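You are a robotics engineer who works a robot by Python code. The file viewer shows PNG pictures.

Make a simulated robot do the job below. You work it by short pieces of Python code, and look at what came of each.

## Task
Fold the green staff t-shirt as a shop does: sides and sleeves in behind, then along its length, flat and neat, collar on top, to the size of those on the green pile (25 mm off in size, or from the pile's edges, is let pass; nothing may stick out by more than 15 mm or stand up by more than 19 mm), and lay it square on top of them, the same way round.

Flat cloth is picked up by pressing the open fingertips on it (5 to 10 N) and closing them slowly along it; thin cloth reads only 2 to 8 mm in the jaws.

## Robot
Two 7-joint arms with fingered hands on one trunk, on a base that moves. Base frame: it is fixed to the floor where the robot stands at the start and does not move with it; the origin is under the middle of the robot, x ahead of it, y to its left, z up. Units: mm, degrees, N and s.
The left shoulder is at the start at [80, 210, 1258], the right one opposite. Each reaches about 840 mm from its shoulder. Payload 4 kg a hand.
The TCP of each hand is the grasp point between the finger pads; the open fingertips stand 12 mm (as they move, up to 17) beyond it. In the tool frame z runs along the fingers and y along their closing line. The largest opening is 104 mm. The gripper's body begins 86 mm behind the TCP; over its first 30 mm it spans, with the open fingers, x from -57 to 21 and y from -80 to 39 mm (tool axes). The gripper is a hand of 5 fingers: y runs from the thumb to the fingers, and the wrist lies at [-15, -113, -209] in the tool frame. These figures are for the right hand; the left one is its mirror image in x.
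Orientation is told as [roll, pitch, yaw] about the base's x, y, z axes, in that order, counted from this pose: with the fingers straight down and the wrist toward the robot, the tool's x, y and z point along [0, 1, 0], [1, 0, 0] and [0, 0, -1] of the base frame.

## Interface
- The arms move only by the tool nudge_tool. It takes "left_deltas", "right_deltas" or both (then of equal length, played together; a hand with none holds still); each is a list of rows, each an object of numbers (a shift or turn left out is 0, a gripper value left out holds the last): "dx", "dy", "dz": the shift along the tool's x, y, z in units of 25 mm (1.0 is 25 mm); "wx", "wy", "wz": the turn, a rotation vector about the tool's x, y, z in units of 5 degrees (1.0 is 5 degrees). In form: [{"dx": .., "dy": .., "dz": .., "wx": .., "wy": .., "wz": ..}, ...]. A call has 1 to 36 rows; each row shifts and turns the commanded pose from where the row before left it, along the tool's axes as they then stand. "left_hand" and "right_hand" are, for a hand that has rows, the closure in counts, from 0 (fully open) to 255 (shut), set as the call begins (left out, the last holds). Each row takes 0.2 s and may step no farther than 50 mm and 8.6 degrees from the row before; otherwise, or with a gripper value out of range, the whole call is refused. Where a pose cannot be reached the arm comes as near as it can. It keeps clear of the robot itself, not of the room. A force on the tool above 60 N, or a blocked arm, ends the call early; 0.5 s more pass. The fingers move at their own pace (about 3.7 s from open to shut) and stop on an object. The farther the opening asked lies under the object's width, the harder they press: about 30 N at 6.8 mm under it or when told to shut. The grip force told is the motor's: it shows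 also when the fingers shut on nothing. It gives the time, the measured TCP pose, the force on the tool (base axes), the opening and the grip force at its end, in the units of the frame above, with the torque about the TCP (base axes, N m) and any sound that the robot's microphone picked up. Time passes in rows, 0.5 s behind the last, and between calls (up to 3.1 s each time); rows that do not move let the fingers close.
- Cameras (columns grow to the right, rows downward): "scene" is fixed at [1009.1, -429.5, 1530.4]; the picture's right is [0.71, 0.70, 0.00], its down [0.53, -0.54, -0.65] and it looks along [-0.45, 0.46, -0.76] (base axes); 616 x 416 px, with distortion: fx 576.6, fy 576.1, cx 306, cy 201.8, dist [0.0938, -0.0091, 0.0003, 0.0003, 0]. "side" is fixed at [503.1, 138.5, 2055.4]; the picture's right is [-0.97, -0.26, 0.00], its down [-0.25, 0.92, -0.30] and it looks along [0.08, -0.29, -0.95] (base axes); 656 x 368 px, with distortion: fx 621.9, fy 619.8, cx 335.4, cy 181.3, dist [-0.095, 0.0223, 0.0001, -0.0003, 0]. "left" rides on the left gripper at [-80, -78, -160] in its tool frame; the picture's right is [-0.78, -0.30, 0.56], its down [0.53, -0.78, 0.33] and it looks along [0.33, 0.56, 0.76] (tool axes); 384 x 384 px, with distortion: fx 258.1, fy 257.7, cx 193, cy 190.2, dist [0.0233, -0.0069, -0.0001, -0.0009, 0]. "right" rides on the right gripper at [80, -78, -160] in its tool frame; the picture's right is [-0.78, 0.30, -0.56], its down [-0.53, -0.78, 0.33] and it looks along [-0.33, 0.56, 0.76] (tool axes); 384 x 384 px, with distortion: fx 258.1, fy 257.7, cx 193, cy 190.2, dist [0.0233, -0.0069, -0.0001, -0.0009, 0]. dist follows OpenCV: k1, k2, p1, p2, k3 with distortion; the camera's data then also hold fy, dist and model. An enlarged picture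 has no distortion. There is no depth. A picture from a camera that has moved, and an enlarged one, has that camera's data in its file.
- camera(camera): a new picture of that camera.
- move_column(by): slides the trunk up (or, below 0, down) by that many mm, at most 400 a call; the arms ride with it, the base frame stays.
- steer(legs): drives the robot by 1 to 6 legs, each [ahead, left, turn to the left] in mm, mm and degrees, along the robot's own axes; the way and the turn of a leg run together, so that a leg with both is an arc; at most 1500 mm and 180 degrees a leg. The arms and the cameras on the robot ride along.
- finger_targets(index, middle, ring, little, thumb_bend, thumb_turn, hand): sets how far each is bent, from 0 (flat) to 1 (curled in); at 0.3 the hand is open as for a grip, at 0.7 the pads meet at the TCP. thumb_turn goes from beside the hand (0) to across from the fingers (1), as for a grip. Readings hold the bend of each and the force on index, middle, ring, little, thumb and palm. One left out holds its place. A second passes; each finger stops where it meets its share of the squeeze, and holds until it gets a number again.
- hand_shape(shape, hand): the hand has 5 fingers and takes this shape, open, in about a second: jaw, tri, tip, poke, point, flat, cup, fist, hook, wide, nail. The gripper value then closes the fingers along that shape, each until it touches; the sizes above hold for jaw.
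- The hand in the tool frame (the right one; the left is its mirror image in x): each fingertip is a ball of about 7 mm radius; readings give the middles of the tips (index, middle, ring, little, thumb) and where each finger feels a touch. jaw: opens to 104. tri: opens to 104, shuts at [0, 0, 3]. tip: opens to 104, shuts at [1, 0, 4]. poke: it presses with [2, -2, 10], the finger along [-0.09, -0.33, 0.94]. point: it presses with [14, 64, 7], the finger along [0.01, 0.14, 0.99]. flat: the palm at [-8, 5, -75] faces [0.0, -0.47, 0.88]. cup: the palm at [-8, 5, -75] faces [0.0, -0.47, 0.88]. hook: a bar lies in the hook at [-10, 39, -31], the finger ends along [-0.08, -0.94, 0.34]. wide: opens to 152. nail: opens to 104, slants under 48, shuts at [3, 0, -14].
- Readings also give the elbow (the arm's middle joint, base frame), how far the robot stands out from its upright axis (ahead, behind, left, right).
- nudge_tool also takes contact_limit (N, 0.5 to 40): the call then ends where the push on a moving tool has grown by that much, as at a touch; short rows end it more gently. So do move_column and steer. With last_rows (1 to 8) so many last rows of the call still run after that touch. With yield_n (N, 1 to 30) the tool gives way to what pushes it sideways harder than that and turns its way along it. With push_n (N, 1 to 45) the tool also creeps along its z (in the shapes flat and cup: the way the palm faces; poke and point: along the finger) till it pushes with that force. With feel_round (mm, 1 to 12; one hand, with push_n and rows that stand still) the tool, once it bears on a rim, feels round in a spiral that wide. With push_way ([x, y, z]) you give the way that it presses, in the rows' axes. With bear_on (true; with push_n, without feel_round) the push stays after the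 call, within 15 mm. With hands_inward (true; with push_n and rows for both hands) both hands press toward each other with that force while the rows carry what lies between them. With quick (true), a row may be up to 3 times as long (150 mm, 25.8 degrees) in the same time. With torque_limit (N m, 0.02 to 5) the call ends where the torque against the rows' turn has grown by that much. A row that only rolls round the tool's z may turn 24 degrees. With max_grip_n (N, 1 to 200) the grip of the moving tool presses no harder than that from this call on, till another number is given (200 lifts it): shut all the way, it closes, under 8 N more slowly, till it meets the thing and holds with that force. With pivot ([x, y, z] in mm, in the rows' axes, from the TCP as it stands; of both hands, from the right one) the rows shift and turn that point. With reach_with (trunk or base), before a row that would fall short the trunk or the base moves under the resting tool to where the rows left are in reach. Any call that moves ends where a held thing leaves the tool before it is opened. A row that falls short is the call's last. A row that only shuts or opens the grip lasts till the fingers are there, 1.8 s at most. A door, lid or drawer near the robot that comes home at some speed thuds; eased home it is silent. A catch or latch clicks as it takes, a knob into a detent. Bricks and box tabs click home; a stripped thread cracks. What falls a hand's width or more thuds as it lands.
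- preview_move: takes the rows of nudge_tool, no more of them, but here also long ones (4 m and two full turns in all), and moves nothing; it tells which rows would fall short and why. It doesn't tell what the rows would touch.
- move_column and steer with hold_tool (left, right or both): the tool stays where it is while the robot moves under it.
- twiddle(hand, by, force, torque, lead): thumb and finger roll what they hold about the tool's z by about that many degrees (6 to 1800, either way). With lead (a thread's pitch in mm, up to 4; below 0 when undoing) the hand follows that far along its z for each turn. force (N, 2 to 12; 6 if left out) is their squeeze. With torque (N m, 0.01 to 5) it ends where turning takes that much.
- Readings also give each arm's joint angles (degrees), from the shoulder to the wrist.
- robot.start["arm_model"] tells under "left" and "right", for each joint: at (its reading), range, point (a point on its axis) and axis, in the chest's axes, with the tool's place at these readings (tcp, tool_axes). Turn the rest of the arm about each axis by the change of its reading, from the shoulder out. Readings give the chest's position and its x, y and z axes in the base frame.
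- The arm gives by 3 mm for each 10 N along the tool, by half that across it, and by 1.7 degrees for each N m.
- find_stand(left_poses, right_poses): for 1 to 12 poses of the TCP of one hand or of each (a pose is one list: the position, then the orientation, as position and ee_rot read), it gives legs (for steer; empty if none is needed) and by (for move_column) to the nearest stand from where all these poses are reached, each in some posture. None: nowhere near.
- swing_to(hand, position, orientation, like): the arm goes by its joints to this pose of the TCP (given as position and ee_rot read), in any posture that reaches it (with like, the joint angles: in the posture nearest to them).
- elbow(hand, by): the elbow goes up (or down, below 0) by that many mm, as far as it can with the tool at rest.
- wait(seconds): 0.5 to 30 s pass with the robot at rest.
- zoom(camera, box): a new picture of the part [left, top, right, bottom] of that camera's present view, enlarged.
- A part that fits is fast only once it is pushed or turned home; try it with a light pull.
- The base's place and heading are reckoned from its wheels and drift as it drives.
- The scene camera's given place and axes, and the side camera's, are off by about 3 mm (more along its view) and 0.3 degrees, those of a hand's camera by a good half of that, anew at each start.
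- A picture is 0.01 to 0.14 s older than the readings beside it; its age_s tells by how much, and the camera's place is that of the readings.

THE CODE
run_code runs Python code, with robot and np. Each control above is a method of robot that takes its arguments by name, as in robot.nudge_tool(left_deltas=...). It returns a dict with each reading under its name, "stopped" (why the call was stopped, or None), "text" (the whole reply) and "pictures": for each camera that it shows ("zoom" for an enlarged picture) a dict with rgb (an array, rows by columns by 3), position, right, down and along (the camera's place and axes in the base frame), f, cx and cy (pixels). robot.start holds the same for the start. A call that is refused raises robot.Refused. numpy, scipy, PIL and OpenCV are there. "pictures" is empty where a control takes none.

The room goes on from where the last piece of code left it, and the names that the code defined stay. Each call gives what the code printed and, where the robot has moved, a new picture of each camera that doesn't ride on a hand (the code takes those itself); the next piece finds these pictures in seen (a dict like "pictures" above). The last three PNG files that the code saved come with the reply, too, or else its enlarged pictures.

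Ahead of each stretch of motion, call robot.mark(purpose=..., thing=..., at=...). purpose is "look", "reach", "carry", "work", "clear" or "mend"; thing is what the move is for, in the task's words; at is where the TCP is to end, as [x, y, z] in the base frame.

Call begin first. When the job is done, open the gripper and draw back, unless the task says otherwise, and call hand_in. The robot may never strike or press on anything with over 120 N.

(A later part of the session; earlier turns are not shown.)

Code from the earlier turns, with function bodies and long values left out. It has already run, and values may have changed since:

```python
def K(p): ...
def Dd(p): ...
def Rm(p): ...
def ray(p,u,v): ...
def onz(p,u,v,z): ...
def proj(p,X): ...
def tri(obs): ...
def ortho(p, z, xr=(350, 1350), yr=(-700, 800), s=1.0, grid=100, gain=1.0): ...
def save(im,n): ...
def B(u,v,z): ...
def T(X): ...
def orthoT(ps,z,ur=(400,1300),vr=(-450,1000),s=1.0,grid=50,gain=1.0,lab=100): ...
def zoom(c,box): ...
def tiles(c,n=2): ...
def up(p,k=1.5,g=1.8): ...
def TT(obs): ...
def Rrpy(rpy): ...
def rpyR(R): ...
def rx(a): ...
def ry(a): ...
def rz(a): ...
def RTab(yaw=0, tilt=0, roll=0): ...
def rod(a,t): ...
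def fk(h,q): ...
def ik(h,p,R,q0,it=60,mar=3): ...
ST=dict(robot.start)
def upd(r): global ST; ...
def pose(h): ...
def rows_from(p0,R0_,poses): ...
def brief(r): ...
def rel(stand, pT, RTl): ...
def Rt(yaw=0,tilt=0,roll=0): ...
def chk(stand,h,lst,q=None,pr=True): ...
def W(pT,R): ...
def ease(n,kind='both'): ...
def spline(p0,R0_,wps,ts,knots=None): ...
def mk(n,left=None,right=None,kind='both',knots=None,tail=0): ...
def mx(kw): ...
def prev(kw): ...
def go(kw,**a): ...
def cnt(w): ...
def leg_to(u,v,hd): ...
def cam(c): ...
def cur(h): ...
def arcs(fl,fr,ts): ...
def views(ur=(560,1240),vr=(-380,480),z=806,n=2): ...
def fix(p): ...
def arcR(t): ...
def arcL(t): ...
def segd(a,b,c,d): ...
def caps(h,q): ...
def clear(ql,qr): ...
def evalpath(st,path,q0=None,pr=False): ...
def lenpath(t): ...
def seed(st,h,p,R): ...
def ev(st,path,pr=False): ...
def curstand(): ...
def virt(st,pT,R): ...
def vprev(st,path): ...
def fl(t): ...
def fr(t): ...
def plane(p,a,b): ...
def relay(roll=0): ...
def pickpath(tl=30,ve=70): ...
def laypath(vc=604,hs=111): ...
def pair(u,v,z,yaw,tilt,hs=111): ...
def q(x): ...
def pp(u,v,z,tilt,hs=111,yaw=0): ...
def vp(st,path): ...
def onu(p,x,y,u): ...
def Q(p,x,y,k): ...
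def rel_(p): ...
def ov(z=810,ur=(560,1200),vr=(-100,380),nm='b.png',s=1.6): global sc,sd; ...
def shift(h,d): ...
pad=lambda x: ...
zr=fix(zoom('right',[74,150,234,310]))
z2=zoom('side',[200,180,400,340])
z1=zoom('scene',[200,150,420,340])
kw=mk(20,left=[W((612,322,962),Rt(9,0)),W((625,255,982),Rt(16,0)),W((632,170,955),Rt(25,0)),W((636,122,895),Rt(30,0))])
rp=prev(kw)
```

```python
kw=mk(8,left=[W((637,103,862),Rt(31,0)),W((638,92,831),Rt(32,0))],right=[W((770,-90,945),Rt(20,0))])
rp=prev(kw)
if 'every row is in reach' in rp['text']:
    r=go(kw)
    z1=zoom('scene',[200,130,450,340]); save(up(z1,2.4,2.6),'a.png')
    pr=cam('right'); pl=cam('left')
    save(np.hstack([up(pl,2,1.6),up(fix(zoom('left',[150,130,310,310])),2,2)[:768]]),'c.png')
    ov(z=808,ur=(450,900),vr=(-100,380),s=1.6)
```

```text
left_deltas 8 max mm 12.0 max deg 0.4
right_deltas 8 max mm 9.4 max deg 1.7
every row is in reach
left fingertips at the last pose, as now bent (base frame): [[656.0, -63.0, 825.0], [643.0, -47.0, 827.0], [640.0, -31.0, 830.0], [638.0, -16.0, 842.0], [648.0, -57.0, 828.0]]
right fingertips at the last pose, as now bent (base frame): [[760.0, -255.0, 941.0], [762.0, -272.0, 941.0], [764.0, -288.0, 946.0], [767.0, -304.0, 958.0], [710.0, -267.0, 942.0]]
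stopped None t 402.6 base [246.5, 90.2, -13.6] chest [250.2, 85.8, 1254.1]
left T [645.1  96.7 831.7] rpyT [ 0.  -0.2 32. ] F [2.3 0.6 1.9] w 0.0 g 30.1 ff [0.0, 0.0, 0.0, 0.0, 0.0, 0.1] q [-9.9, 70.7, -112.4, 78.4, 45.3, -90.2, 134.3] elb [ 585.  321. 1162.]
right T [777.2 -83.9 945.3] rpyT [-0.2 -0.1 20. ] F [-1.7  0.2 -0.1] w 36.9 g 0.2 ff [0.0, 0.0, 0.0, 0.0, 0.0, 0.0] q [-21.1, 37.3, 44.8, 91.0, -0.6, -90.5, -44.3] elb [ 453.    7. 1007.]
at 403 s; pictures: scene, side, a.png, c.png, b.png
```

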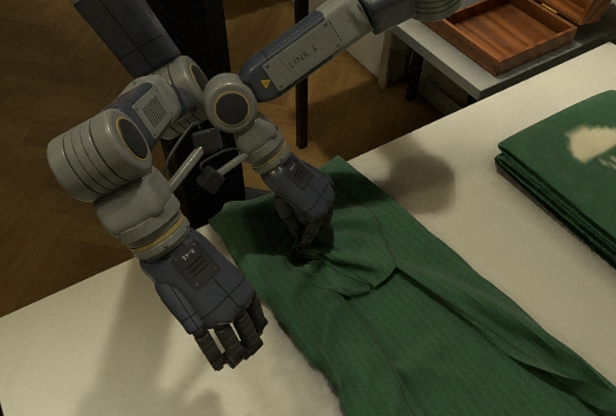

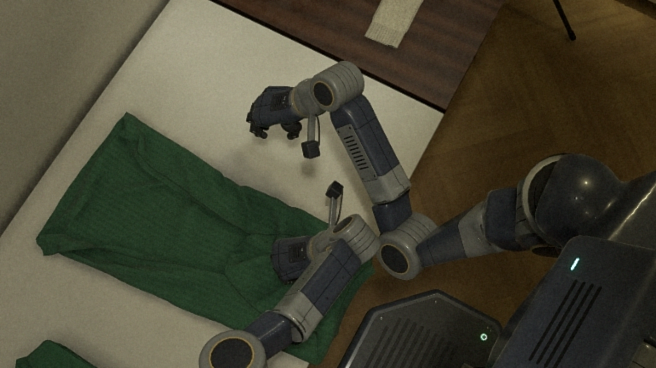

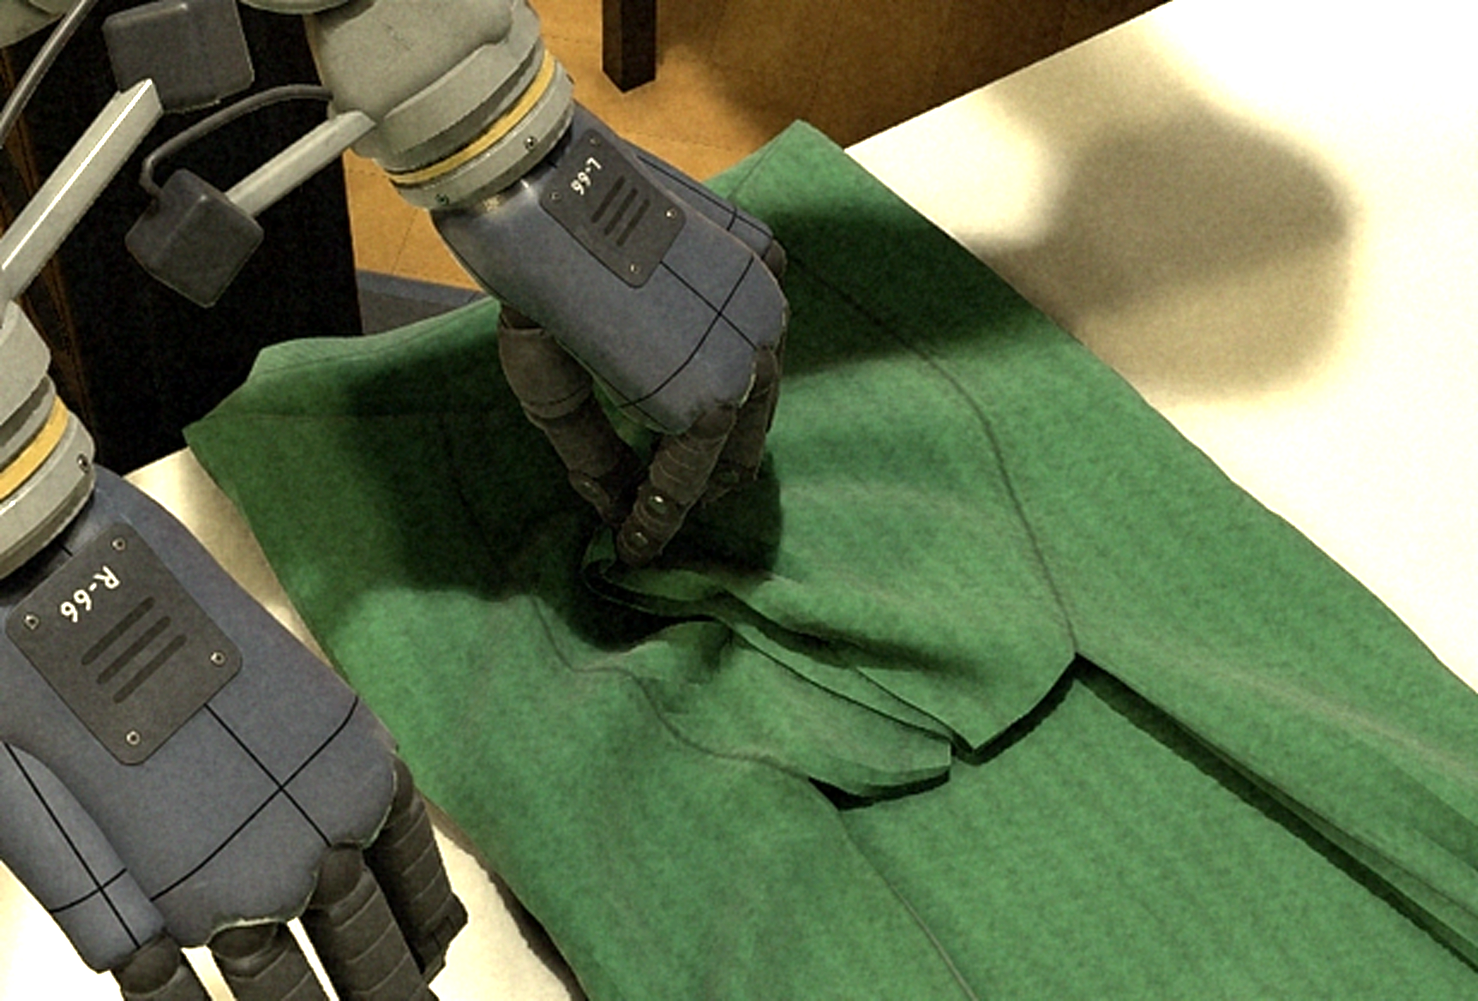

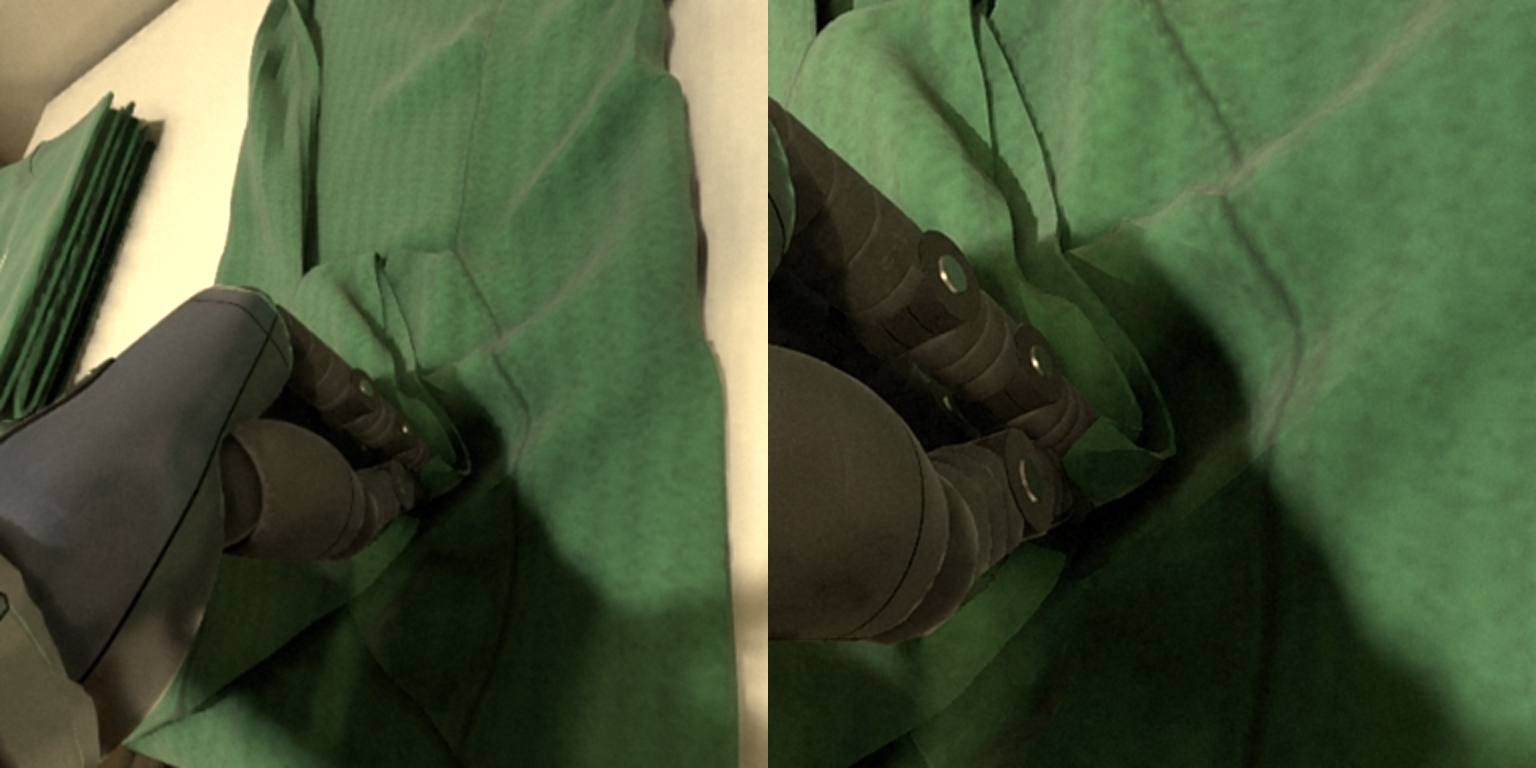

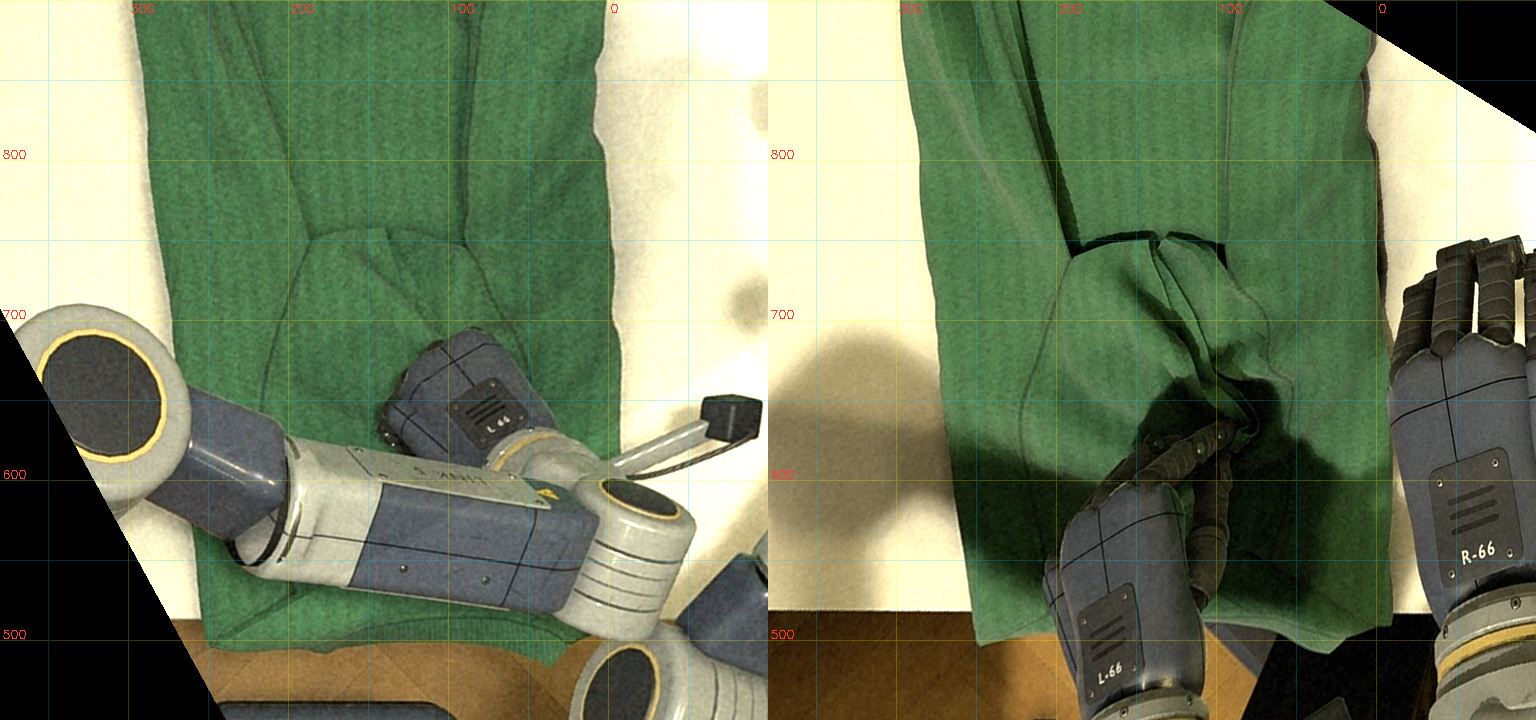

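```python
robot.mark(purpose='clear',thing='left sleeve of the green t-shirt',at=W((740,290,940),Rt(0,0))[0].tolist())
kw=mk(9,left=[W((637,93,831),Rt(32,0)),W((629,84,832),Rt(32,0)),W((624,72,848),Rt(32,0))],kind='lin',knots=np.array([0,2,6,9])/9)
r=go(kw,left_hand=cnt(26))
zl=fix(zoom('left',[120,100,340,320]))
kw=mk(14,left=[W((630,90,895),Rt(28,0)),W((690,200,935),Rt(12,2)),W((740,290,940),Rt(0,5))])
rp=prev(kw)
if 'every row is in reach' in rp['text']:
    r=go(kw,left_hand=cnt(40))
ov(z=808,ur=(450,1200),vr=(-100,480),s=1.3)
z1=zoom('scene',[200,130,450,340]); save(up(z1,2.4,2.6),'a.png')
save(up(zl,2,2),'c.png')
```

```text
stopped None t 403.8 base [246.5, 90.2, -13.6] chest [250.2, 85.8, 1254.1]
left T [643.2  97.4 831.1] rpyT [-0.2  0.3 32. ] F [0.7 0.8 1.1] w 26.4 g 0.0 ff [0.0, 0.1, 0.0, 0.1, 0.0, 0.0] q [-9.4, 70.5, -112.3, 78.9, 45.2, -90.0, 134.4] elb [ 584.  323. 1161.]
right T [777.4 -83.8 945.4] rpyT [-0.2 -0.1 20. ] F [-1.8  0.2 -0.2] w 36.9 g 0.1 ff [0.0, 0.0, 0.0, 0.1, 0.0, 0.0] q [-21.1, 37.3, 44.8, 91.0, -0.6, -90.5, -44.3] elb [ 453.    7. 1007.]
left_deltas 14 max mm 36.5 max deg 3.6
every row is in reach
left fingertips at the last pose, as now bent (base frame): [[813.0, 101.0, 938.0], [817.0, 118.0, 938.0], [821.0, 135.0, 942.0], [825.0, 148.0, 954.0], [774.0, 117.0, 935.0]]
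stopped None t 407.6 base [246.5, 90.2, -13.6] chest [250.5, 87.0, 1254.5]
left T [745.6 295.2 939.6] rpyT [ 0.2 -4.8  0.5] F [0.2 2.  0.7] w 39.5 g 0.1 ff [0.0, 0.1, 0.0, 0.0, 0.1, 0.0] q [38.8, 94.9, -120.0, 104.7, 36.8, -52.6, 95.3] elb [ 522.  552. 1290.]
right T [777.4 -82.9 945.6] rpyT [-0.2 -0.1 20. ] F [-1.8  0.2  1.4] w 36.9 g 0.0 ff [0.1, 0.0, 0.0, 0.0, 0.0, 0.0] q [-21.1, 37.3, 44.9, 91.0, -0.6, -90.5, -44.3] elb [ 453.    7. 1007.]
at 408 s; pictures: scene, side, b.png, a.png, c.png
```

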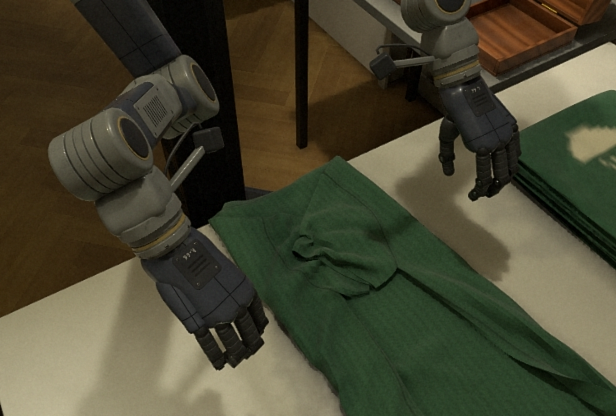

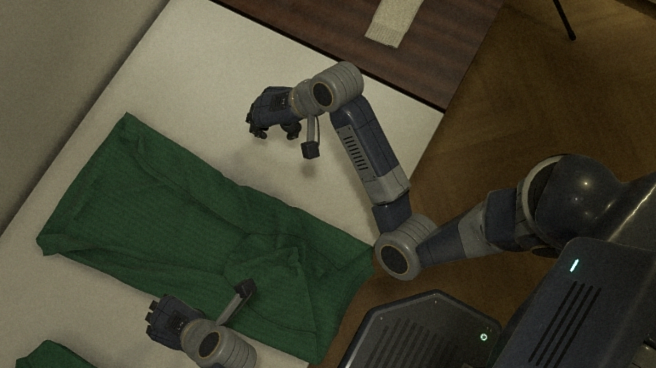

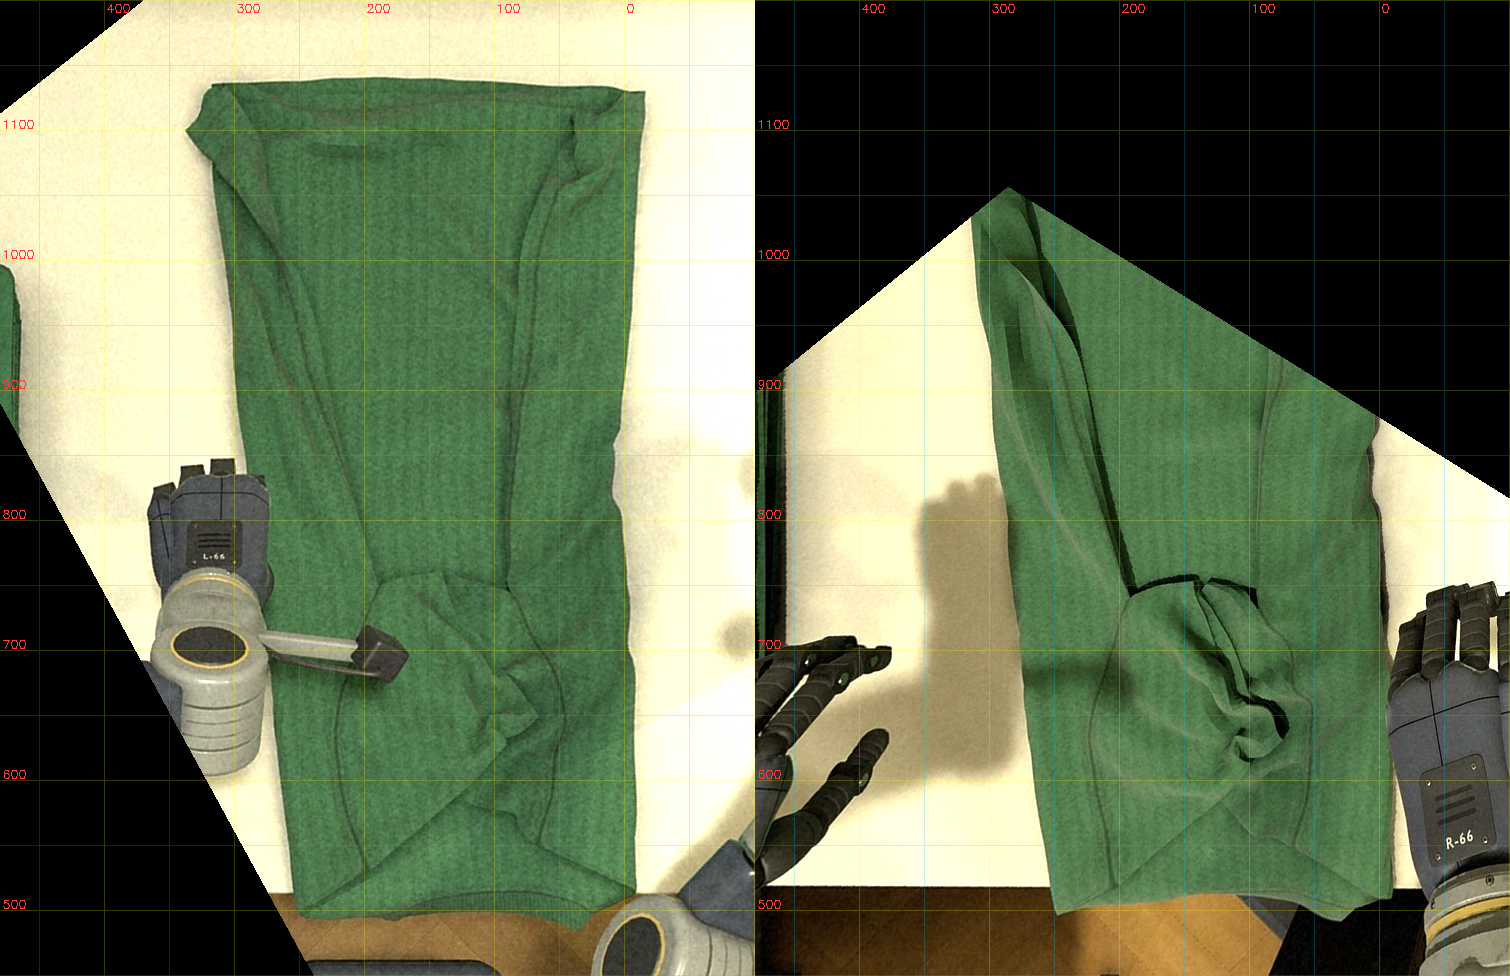

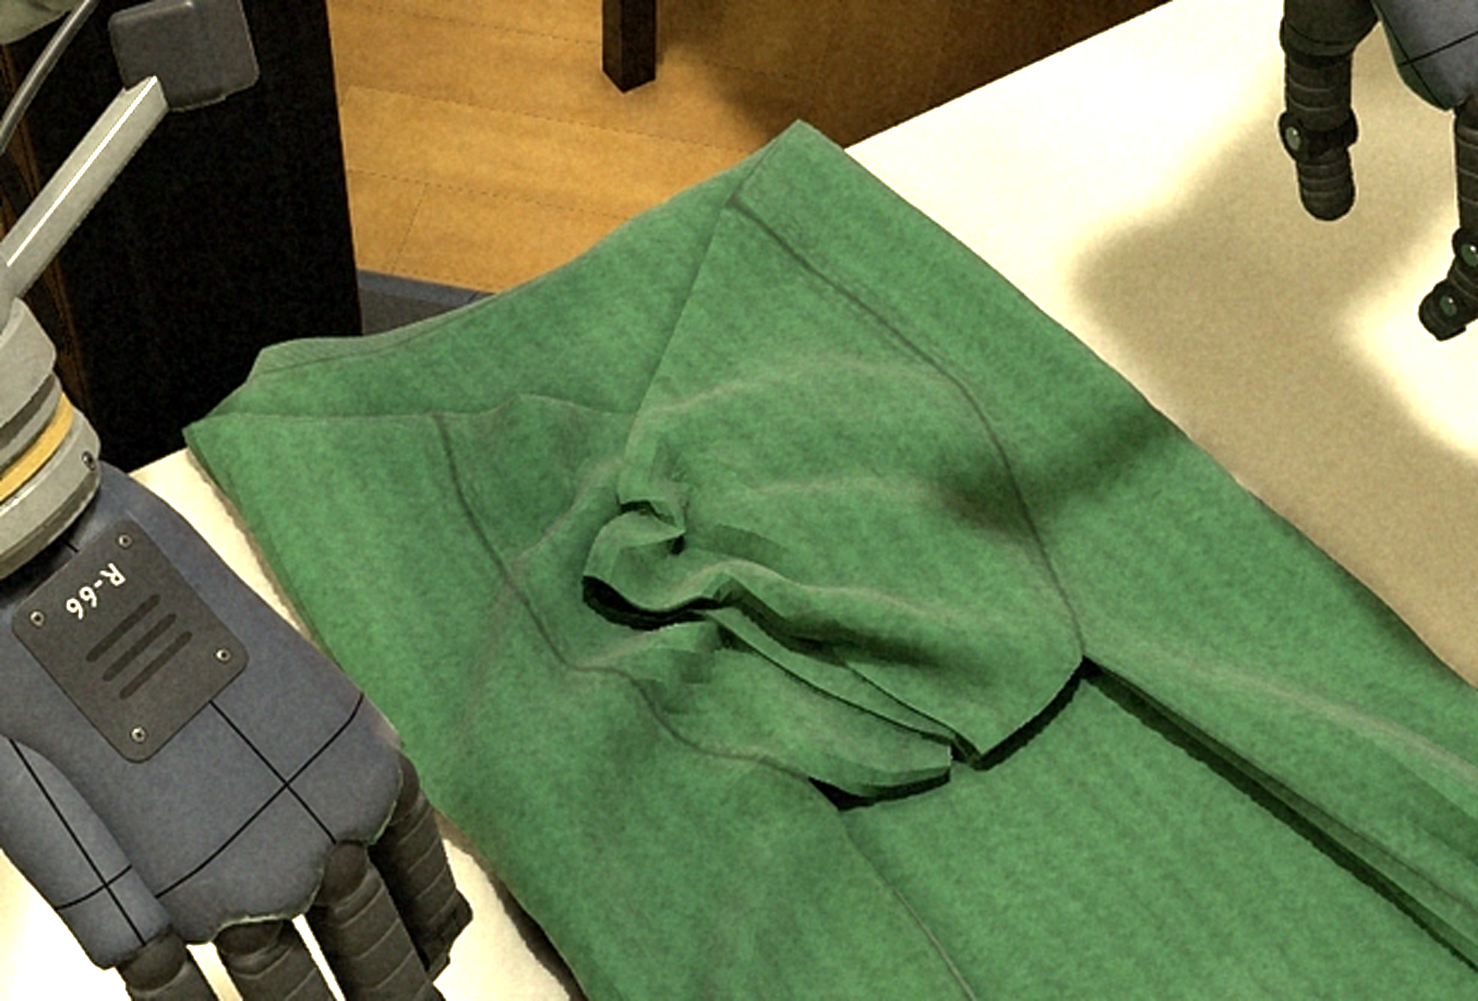

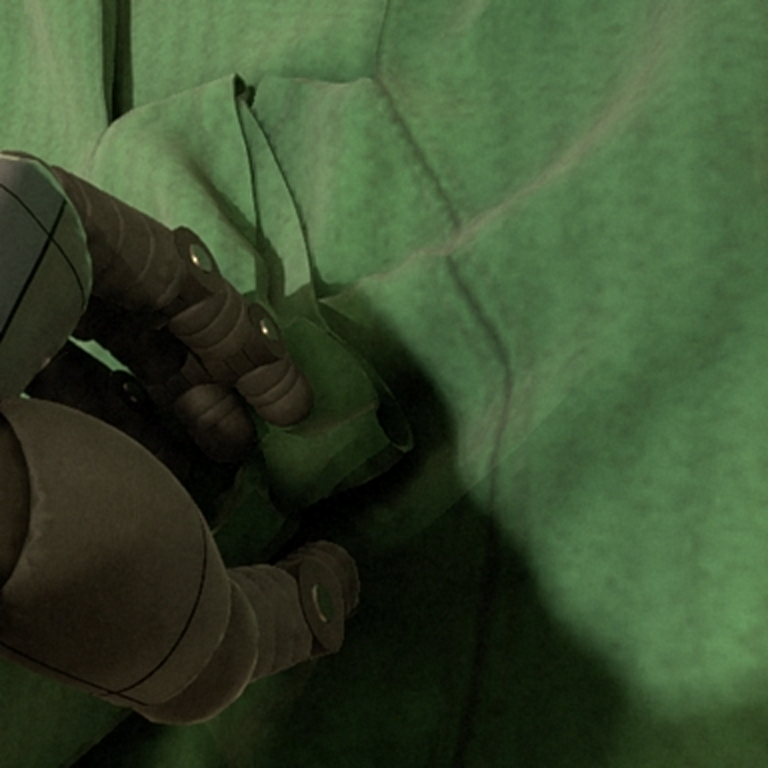

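```python
z1=zoom('scene',[270,190,390,310]); z2=zoom('side',[215,215,335,335])
print(z1['rgb'].shape,z2['rgb'].shape)
save(up(z1,2.6,2.6),'a.png'); save(up(z2,2.6,3.0),'b.png')
pr=cam('right'); pl=cam('left')
save(np.hstack([up(pl,2,1.6),up(pr,2,1.6)]),'c.png')
```

```text
(417, 616, 3) (373, 656, 3)
at 408 s; pictures: a.png, b.png, c.png
```

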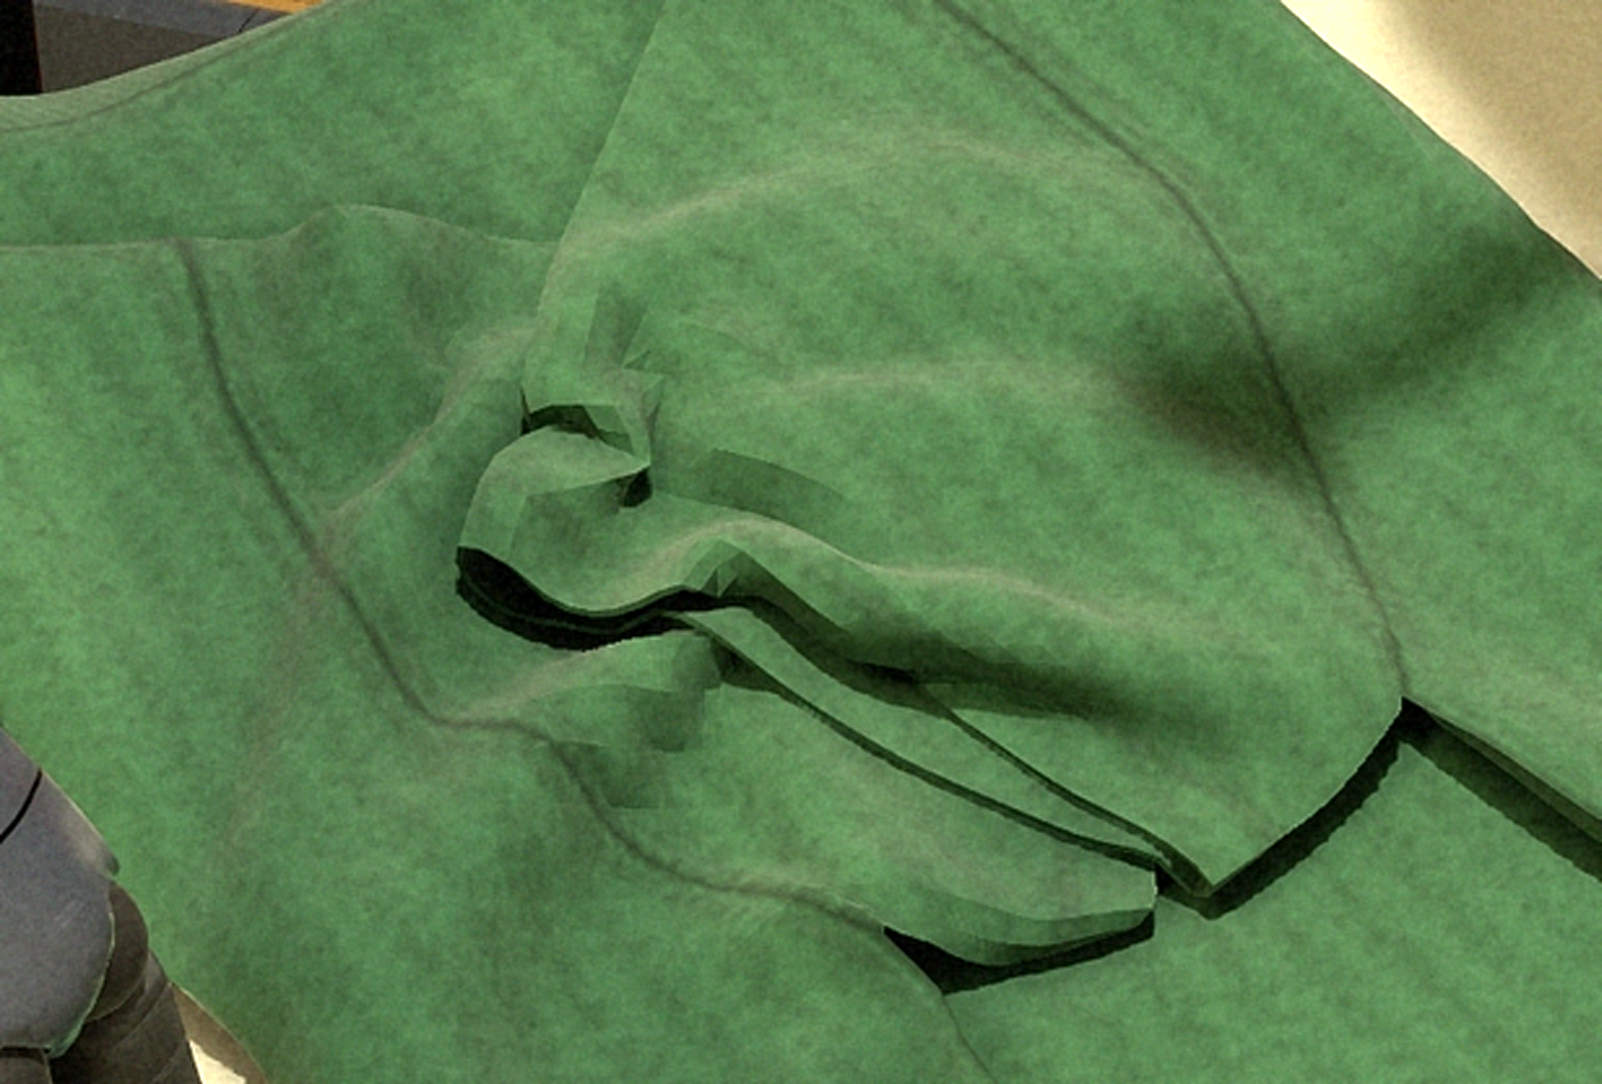

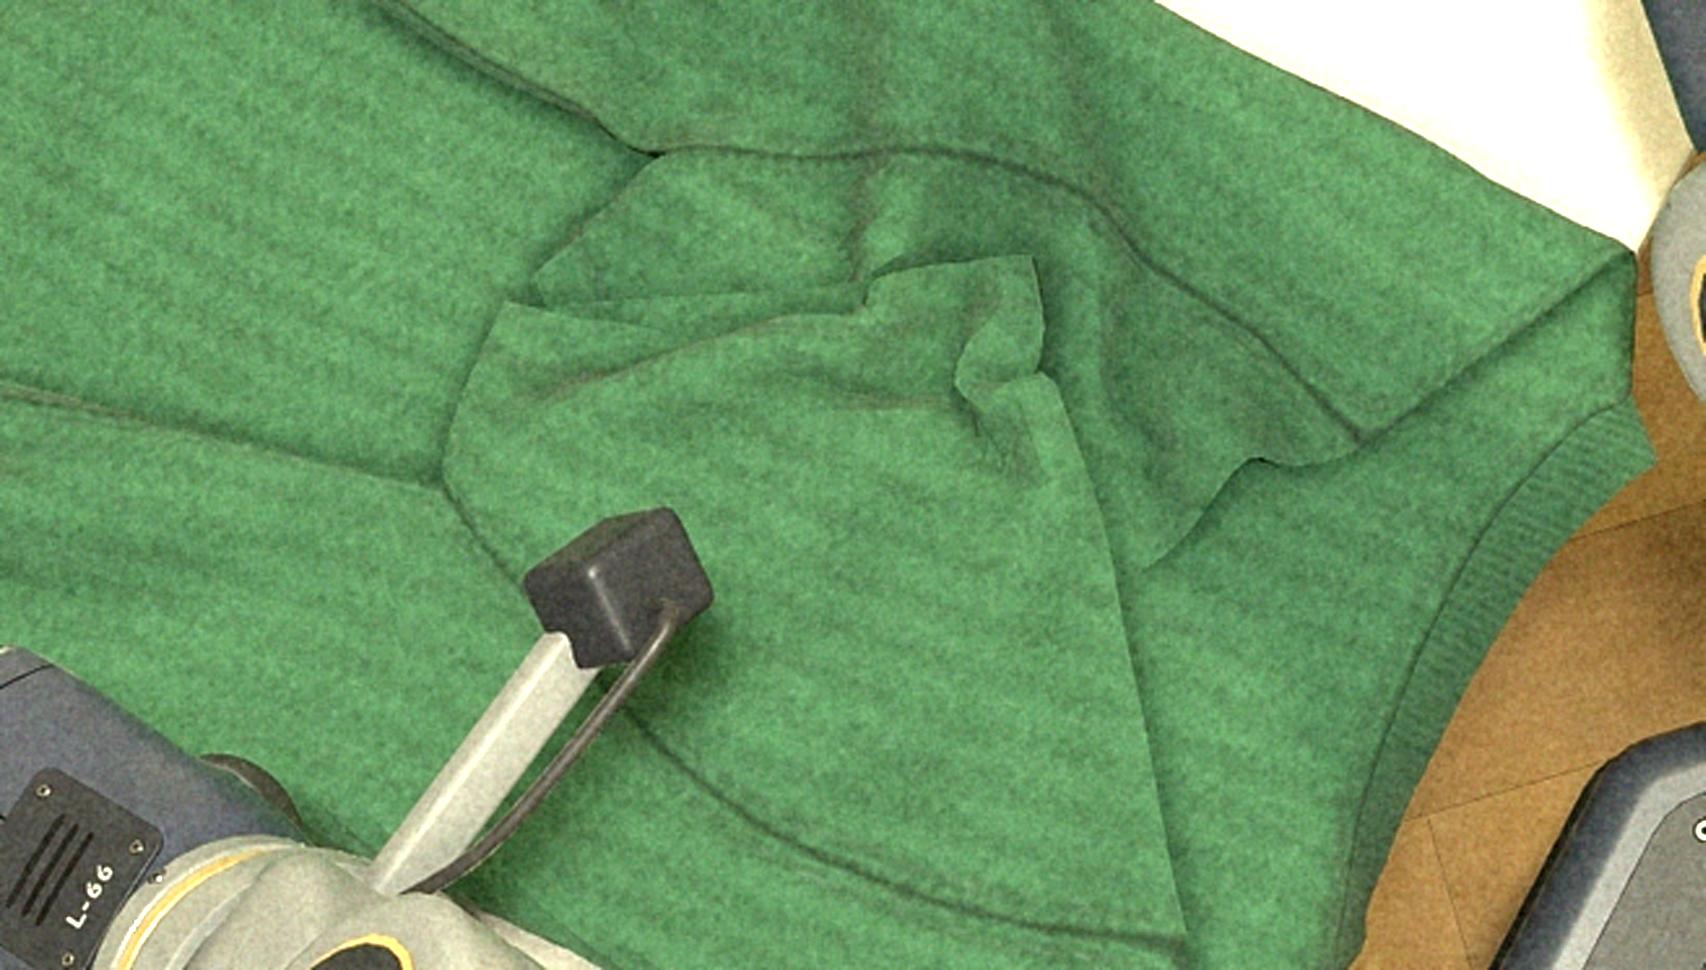

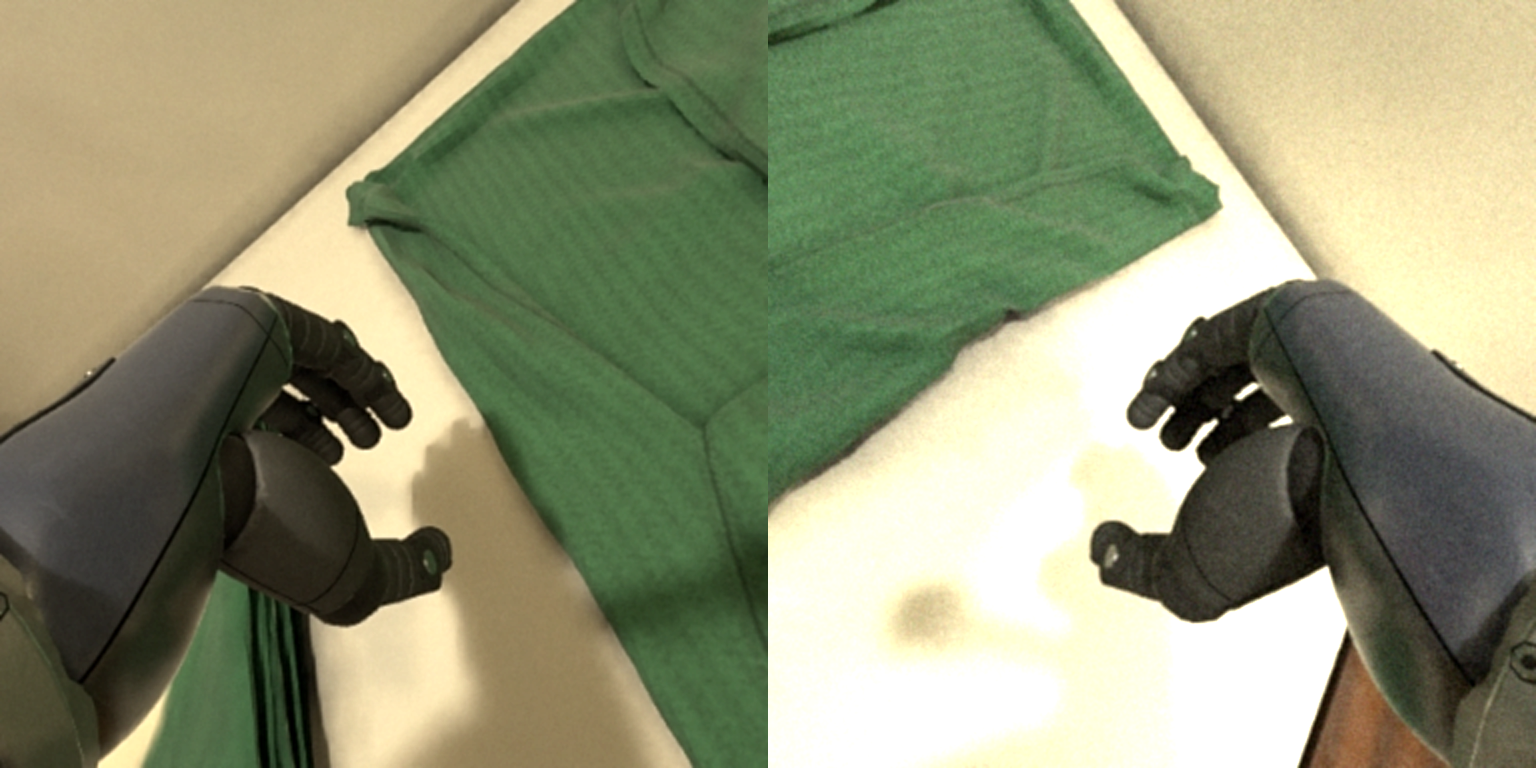

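```python
k=2.6
for nm,obs in dict(tip=[Q(z1,460,548,k),Q(z2,1031,256,k)],
 kink=[Q(z1,648,468,k),Q(z2,957,380,k)],
 kink2=[Q(z1,530,412,k),Q(z2,1047,373,k)],
 cuffridge=[Q(z1,722,545,k),Q(z2,868,312,k)],
 cuffbot=[Q(z1,1210,890,k),Q(z2,508,301,k)],
 armpitL=[Q(z1,1404,697,k),Q(z2,443,488,k)],
 armpitR=[Q(z1,886,928,k),Q(z2,660,153,k)],
 shseamR=[Q(z1,180,240,k),Q(z2,1365,442,k)],
 bumpR=[Q(z1,345,206,k),Q(z2,1252,459,k)],
 cross=[Q(z1,558,242,k),Q(z2,1115,590,k)]).items():
    print(nm,TT(obs))
```

```text
tip (array([644.8,  68.3, 827.3]), [0.8, 0.8])
kink (array([645.8, 104.3, 824.9]), [0.8, 0.8])
kink2 (array([626.8,  92.4, 827.3]), [0.5, 0.5])
cuffridge (array([672.2, 101.6, 836.1]), [0.6, 0.6])
cuffbot (array([757.3, 140.1, 814.4]), [0.9, 0.9])
armpitL (array([745.8, 188.2, 816.9]), [1.4, 1.4])
armpitR (array([740.8,  89.3, 823.7]), [1.6, 1.6])
shseamR (array([550. ,  66.7, 809.4]), [0.7, 0.7])
bumpR (array([571.7,  87.5, 828.1]), [0.3, 0.3])
cross (array([585.8, 126.7, 807.1]), [3.5, 3.5])
at 408 s; pictures: none, as the robot has not moved
```

```python
zA=zoom('side',[25,205,105,275]); zB=zoom('side',[90,100,190,180])
zl=fix(zoom('left',[150,60,250,160])); zl2=fix(zoom('left',[280,0,384,104]))
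zr=fix(zoom('right',[140,50,240,150]))
save(np.hstack([orthoT([zA],806,ur=(1000,1170),vr=(200,370),s=4.5,gain=3,grid=20,lab=20),orthoT([zB],806,ur=(1000,1170),vr=(-40,130),s=4.5,gain=3,grid=20,lab=20)]),'a.png')
save(np.hstack([up(zl,1.5,2),up(zl2,1.5,2),up(zr,1.5,2)]),'b.png')
print([k for k in ST.keys()])
print(ST.get('text')[-900:])
```

```text
['stopped', 'text', 'clock', 'left_position', 'left_ee_rot', 'left_wrist_force', 'left_moment', 'left_width', 'left_grip_force', 'left_shape', 'left_bend', 'left_finger forces', 'left_fingertips', 'left_joint angles', 'left_elbow', 'right_position', 'right_ee_rot', 'right_wrist_force', 'right_moment', 'right_width', 'right_grip_force', 'right_shape', 'right_bend', 'right_finger forces', 'right_fingertips', 'right_joint angles', 'right_elbow', 'trunk travel left (down, up)', 'robot x, y, heading', 'stands out', 'chest position', 'chest axes', 'pictures', 'arm_model', "left joints allow a turn about the tool's z of", "right joints allow a turn about the tool's z of", 'left_mean force', 'right_mean force', 'left_touch', 'right_touch', 'left hand out of reach, approached as far as the arm can']
7, 36.8, -52.6, 95.3]
left_elbow: [637.0, 414.0, 1290.0]
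right_position: [736.1, -263.4, 945.6]
right_ee_rot: [-0.2, -0.1, 6.4]
right_wrist_force: [-1.7, 0.6, 1.4]
right_moment: [-0.12, -0.22, -0.07]
right_width: 36.9
right_grip_force: 0.0
right_shape: jaw
right_bend: [0.56, 0.56, 0.56, 0.56, 0.56, 1.0]
right_finger forces: [0.1, 0.0, 0.0, 0.0, 0.0, 0.0]
right_fingertips: [[6.4, 25.7, 3.9], [-10.7, 24.3, 4.7], [-26.6, 26.6, 0.1], [-42.5, 26.6, -11.4], [-0.6, -26.0, 2.6]]
right_joint angles: [-21.1, 37.3, 44.9, 91.0, -0.6, -90.5, -44.3]
right_elbow: [442.0, -100.0, 1007.0]
left joints allow a turn about the tool's z of: [20.0, -120.0]
trunk travel left (down, up): [-630.0, 210.0]
robot x, y, heading: [246.5, 90.2, -13.6]
stands out: [620.0, 270.0, 480.0, 330.0]
chest position: [250.5, 87.0, 1254.5]
chest axes: [[0.9712, -0.2382, -0.0028], [0.2382, 0.9712, -0.0004], [0.0029, -0.0002, 1.0]]
at 408 s; pictures: a.png, b.png
```

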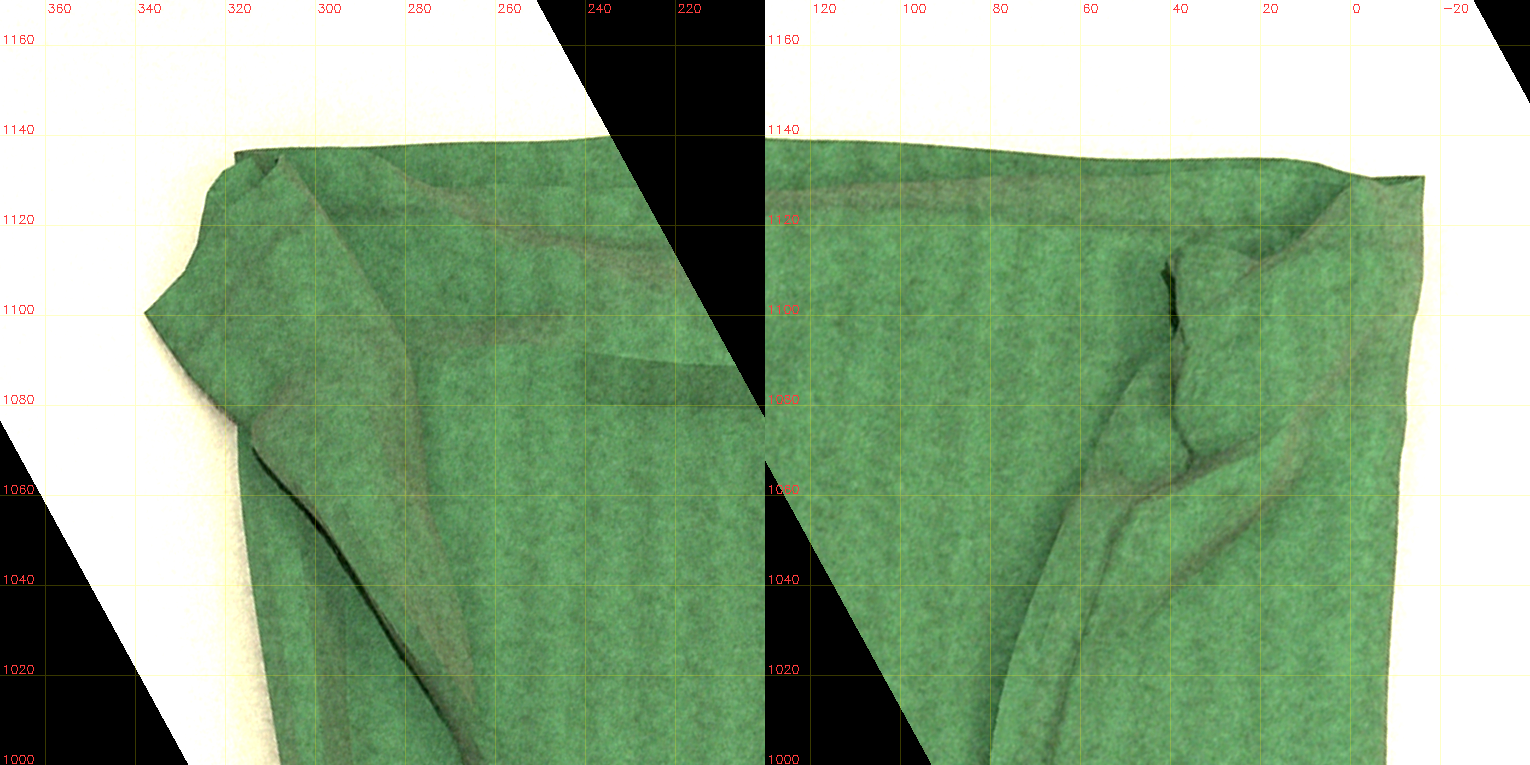

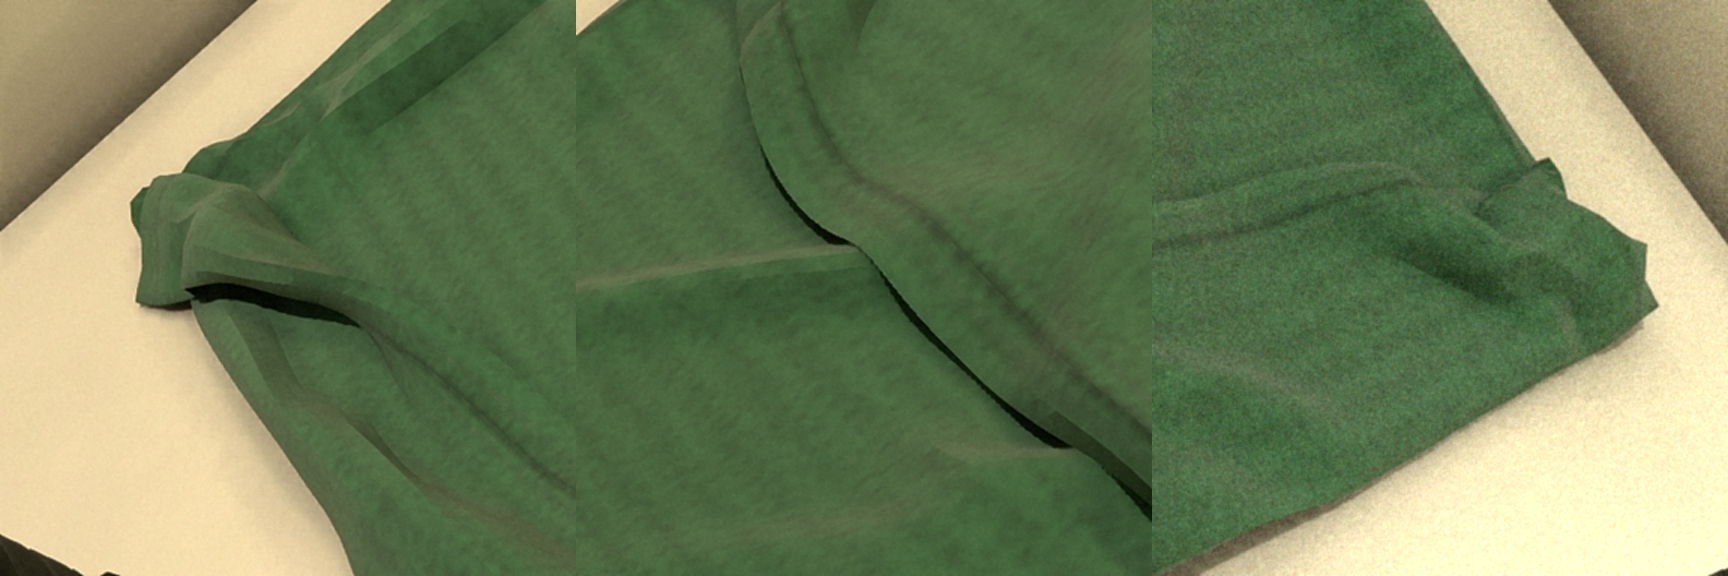

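```python
print(curstand())
def PL(u,v,z,yaw,tilt,roll): return (np.array([u,v,z],float),Rt(yaw,tilt,roll))
for st in [(370,140,0,1255),(370,140,0,1180),(390,140,0,1180)]:
  for ro in (10,25):
    path=[(PL(1000,330,900,-40,5,ro/2),PL(1000,0,900,30,0,-ro/2)),
          (PL(1100,335,814,-70,8,ro),PL(1105,35,818,55,0,-ro)),
          (PL(1125,280,880,-68,8,ro),PL(1115,60,850,50,0,-ro)),
          (PL(1130,205,822,-65,0,ro),PL(1128,88,822,45,0,-ro))]
    print(st,ro,vp(st,path))
print(robot.start['arm_model']['left'])
```

```text
(np.float64(211.37856804075804), np.float64(140.63341313197333), 0.0, 1254.5)
(370, 140, 0, 1255) 10 left hand would fall short: row 2, 3, 4 (row 2: joint 4 at its end (1 is at the shoulder); short by 32.0 mm and 7.0 degrees; no clear posture reaches the last pose from here; it does with the base 100.0 mm ahead and 0.0 to the left and the trunk moved by -150.0; with reach_with the robot looks for a place from which the rows are in reach) | right hand would fall short: row 2, 3, 4 (row 2: joint 4 at its end (1 is at 
(370, 140, 0, 1255) 25 left hand would fall short: row 4 (row 4: joint 4 at its end (1 is at the shoulder); short by 35.0 mm and 3.0 degrees; the last pose is in reach with the trunk moved by -50.0 mm; with reach_with the robot looks for a place from which the rows are in reach) | right hand would fall short: row 4 (row 4: joint 4 at its end (1 is at the shoulder); short by 10.0 mm and 1.0 degrees; the last pose is in reach with the trunk 
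(370, 140, 0, 1180) 10 left hand would fall short: row 2, 3, 4 (row 2: joint 4 at its end (1 is at the shoulder); short by 13.0 mm and 3.0 degrees; no clear posture reaches the last pose from here; it does with the base 100.0 mm ahead and 0.0 to the left; with reach_with the robot looks for a place from which the rows are in reach) | right hand would fall short: row 4 (row 4: joint 4 at its end (1 is at the shoulder); short by 12.0 mm and 
(370, 140, 0, 1180) 25 every row is in reach
(390, 140, 0, 1180) 10 left hand would fall short: row 4 (row 4: joint 4 at its end (1 is at the shoulder); short by 34.0 mm and 3.0 degrees; the last pose is in reach with the trunk moved by -50.0 mm; with reach_with the robot looks for a place from which the rows are in reach)
(390, 140, 0, 1180) 25 every row is in reach
{'at': [-6.49, 38.73, -5.04, 97.82, -3.8, -100.01, 9.61], 'range': [[-107.0, 107.0], [-66.0, 124.0], [-147.0, 147.0], [2.0, 147.0], [-164.0, 164.0], [-115.0, 115.0], [-172.0, 172.0]], 'point': [[77.3, 210.7, 70.1], [77.4, 210.7, 0.1], [133.5, 204.3, -69.9], [249.2, 192.8, -246.0], [299.0, 179.0, -162.7], [435.5, 145.7, -14.8], [477.7, 145.7, -70.6]], 'axis': [[-0.0021, 0.0005, 1.0], [-0.113, -0.9936, 0.0003], [-0.6232, 0.0711, 0.7788], [-0.1805, -0.9821, -0.0548], [-0.6691, 0.1634, -0.725], [-0.1323, -0.9861, -0.1001], [-0.6039, 0.0001, 0.797]], 'slides': [False, False, False, False, False, False, False], 'tcp': [549.5, 130.6, -223.7], 'tool_axes': [[-0.0008, 1.0, -0.0007], [1.0, 0.0008, 0.0026], [0.0026, -0.0007, -1.0]]}
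at 408 s; pictures: scene, side
```

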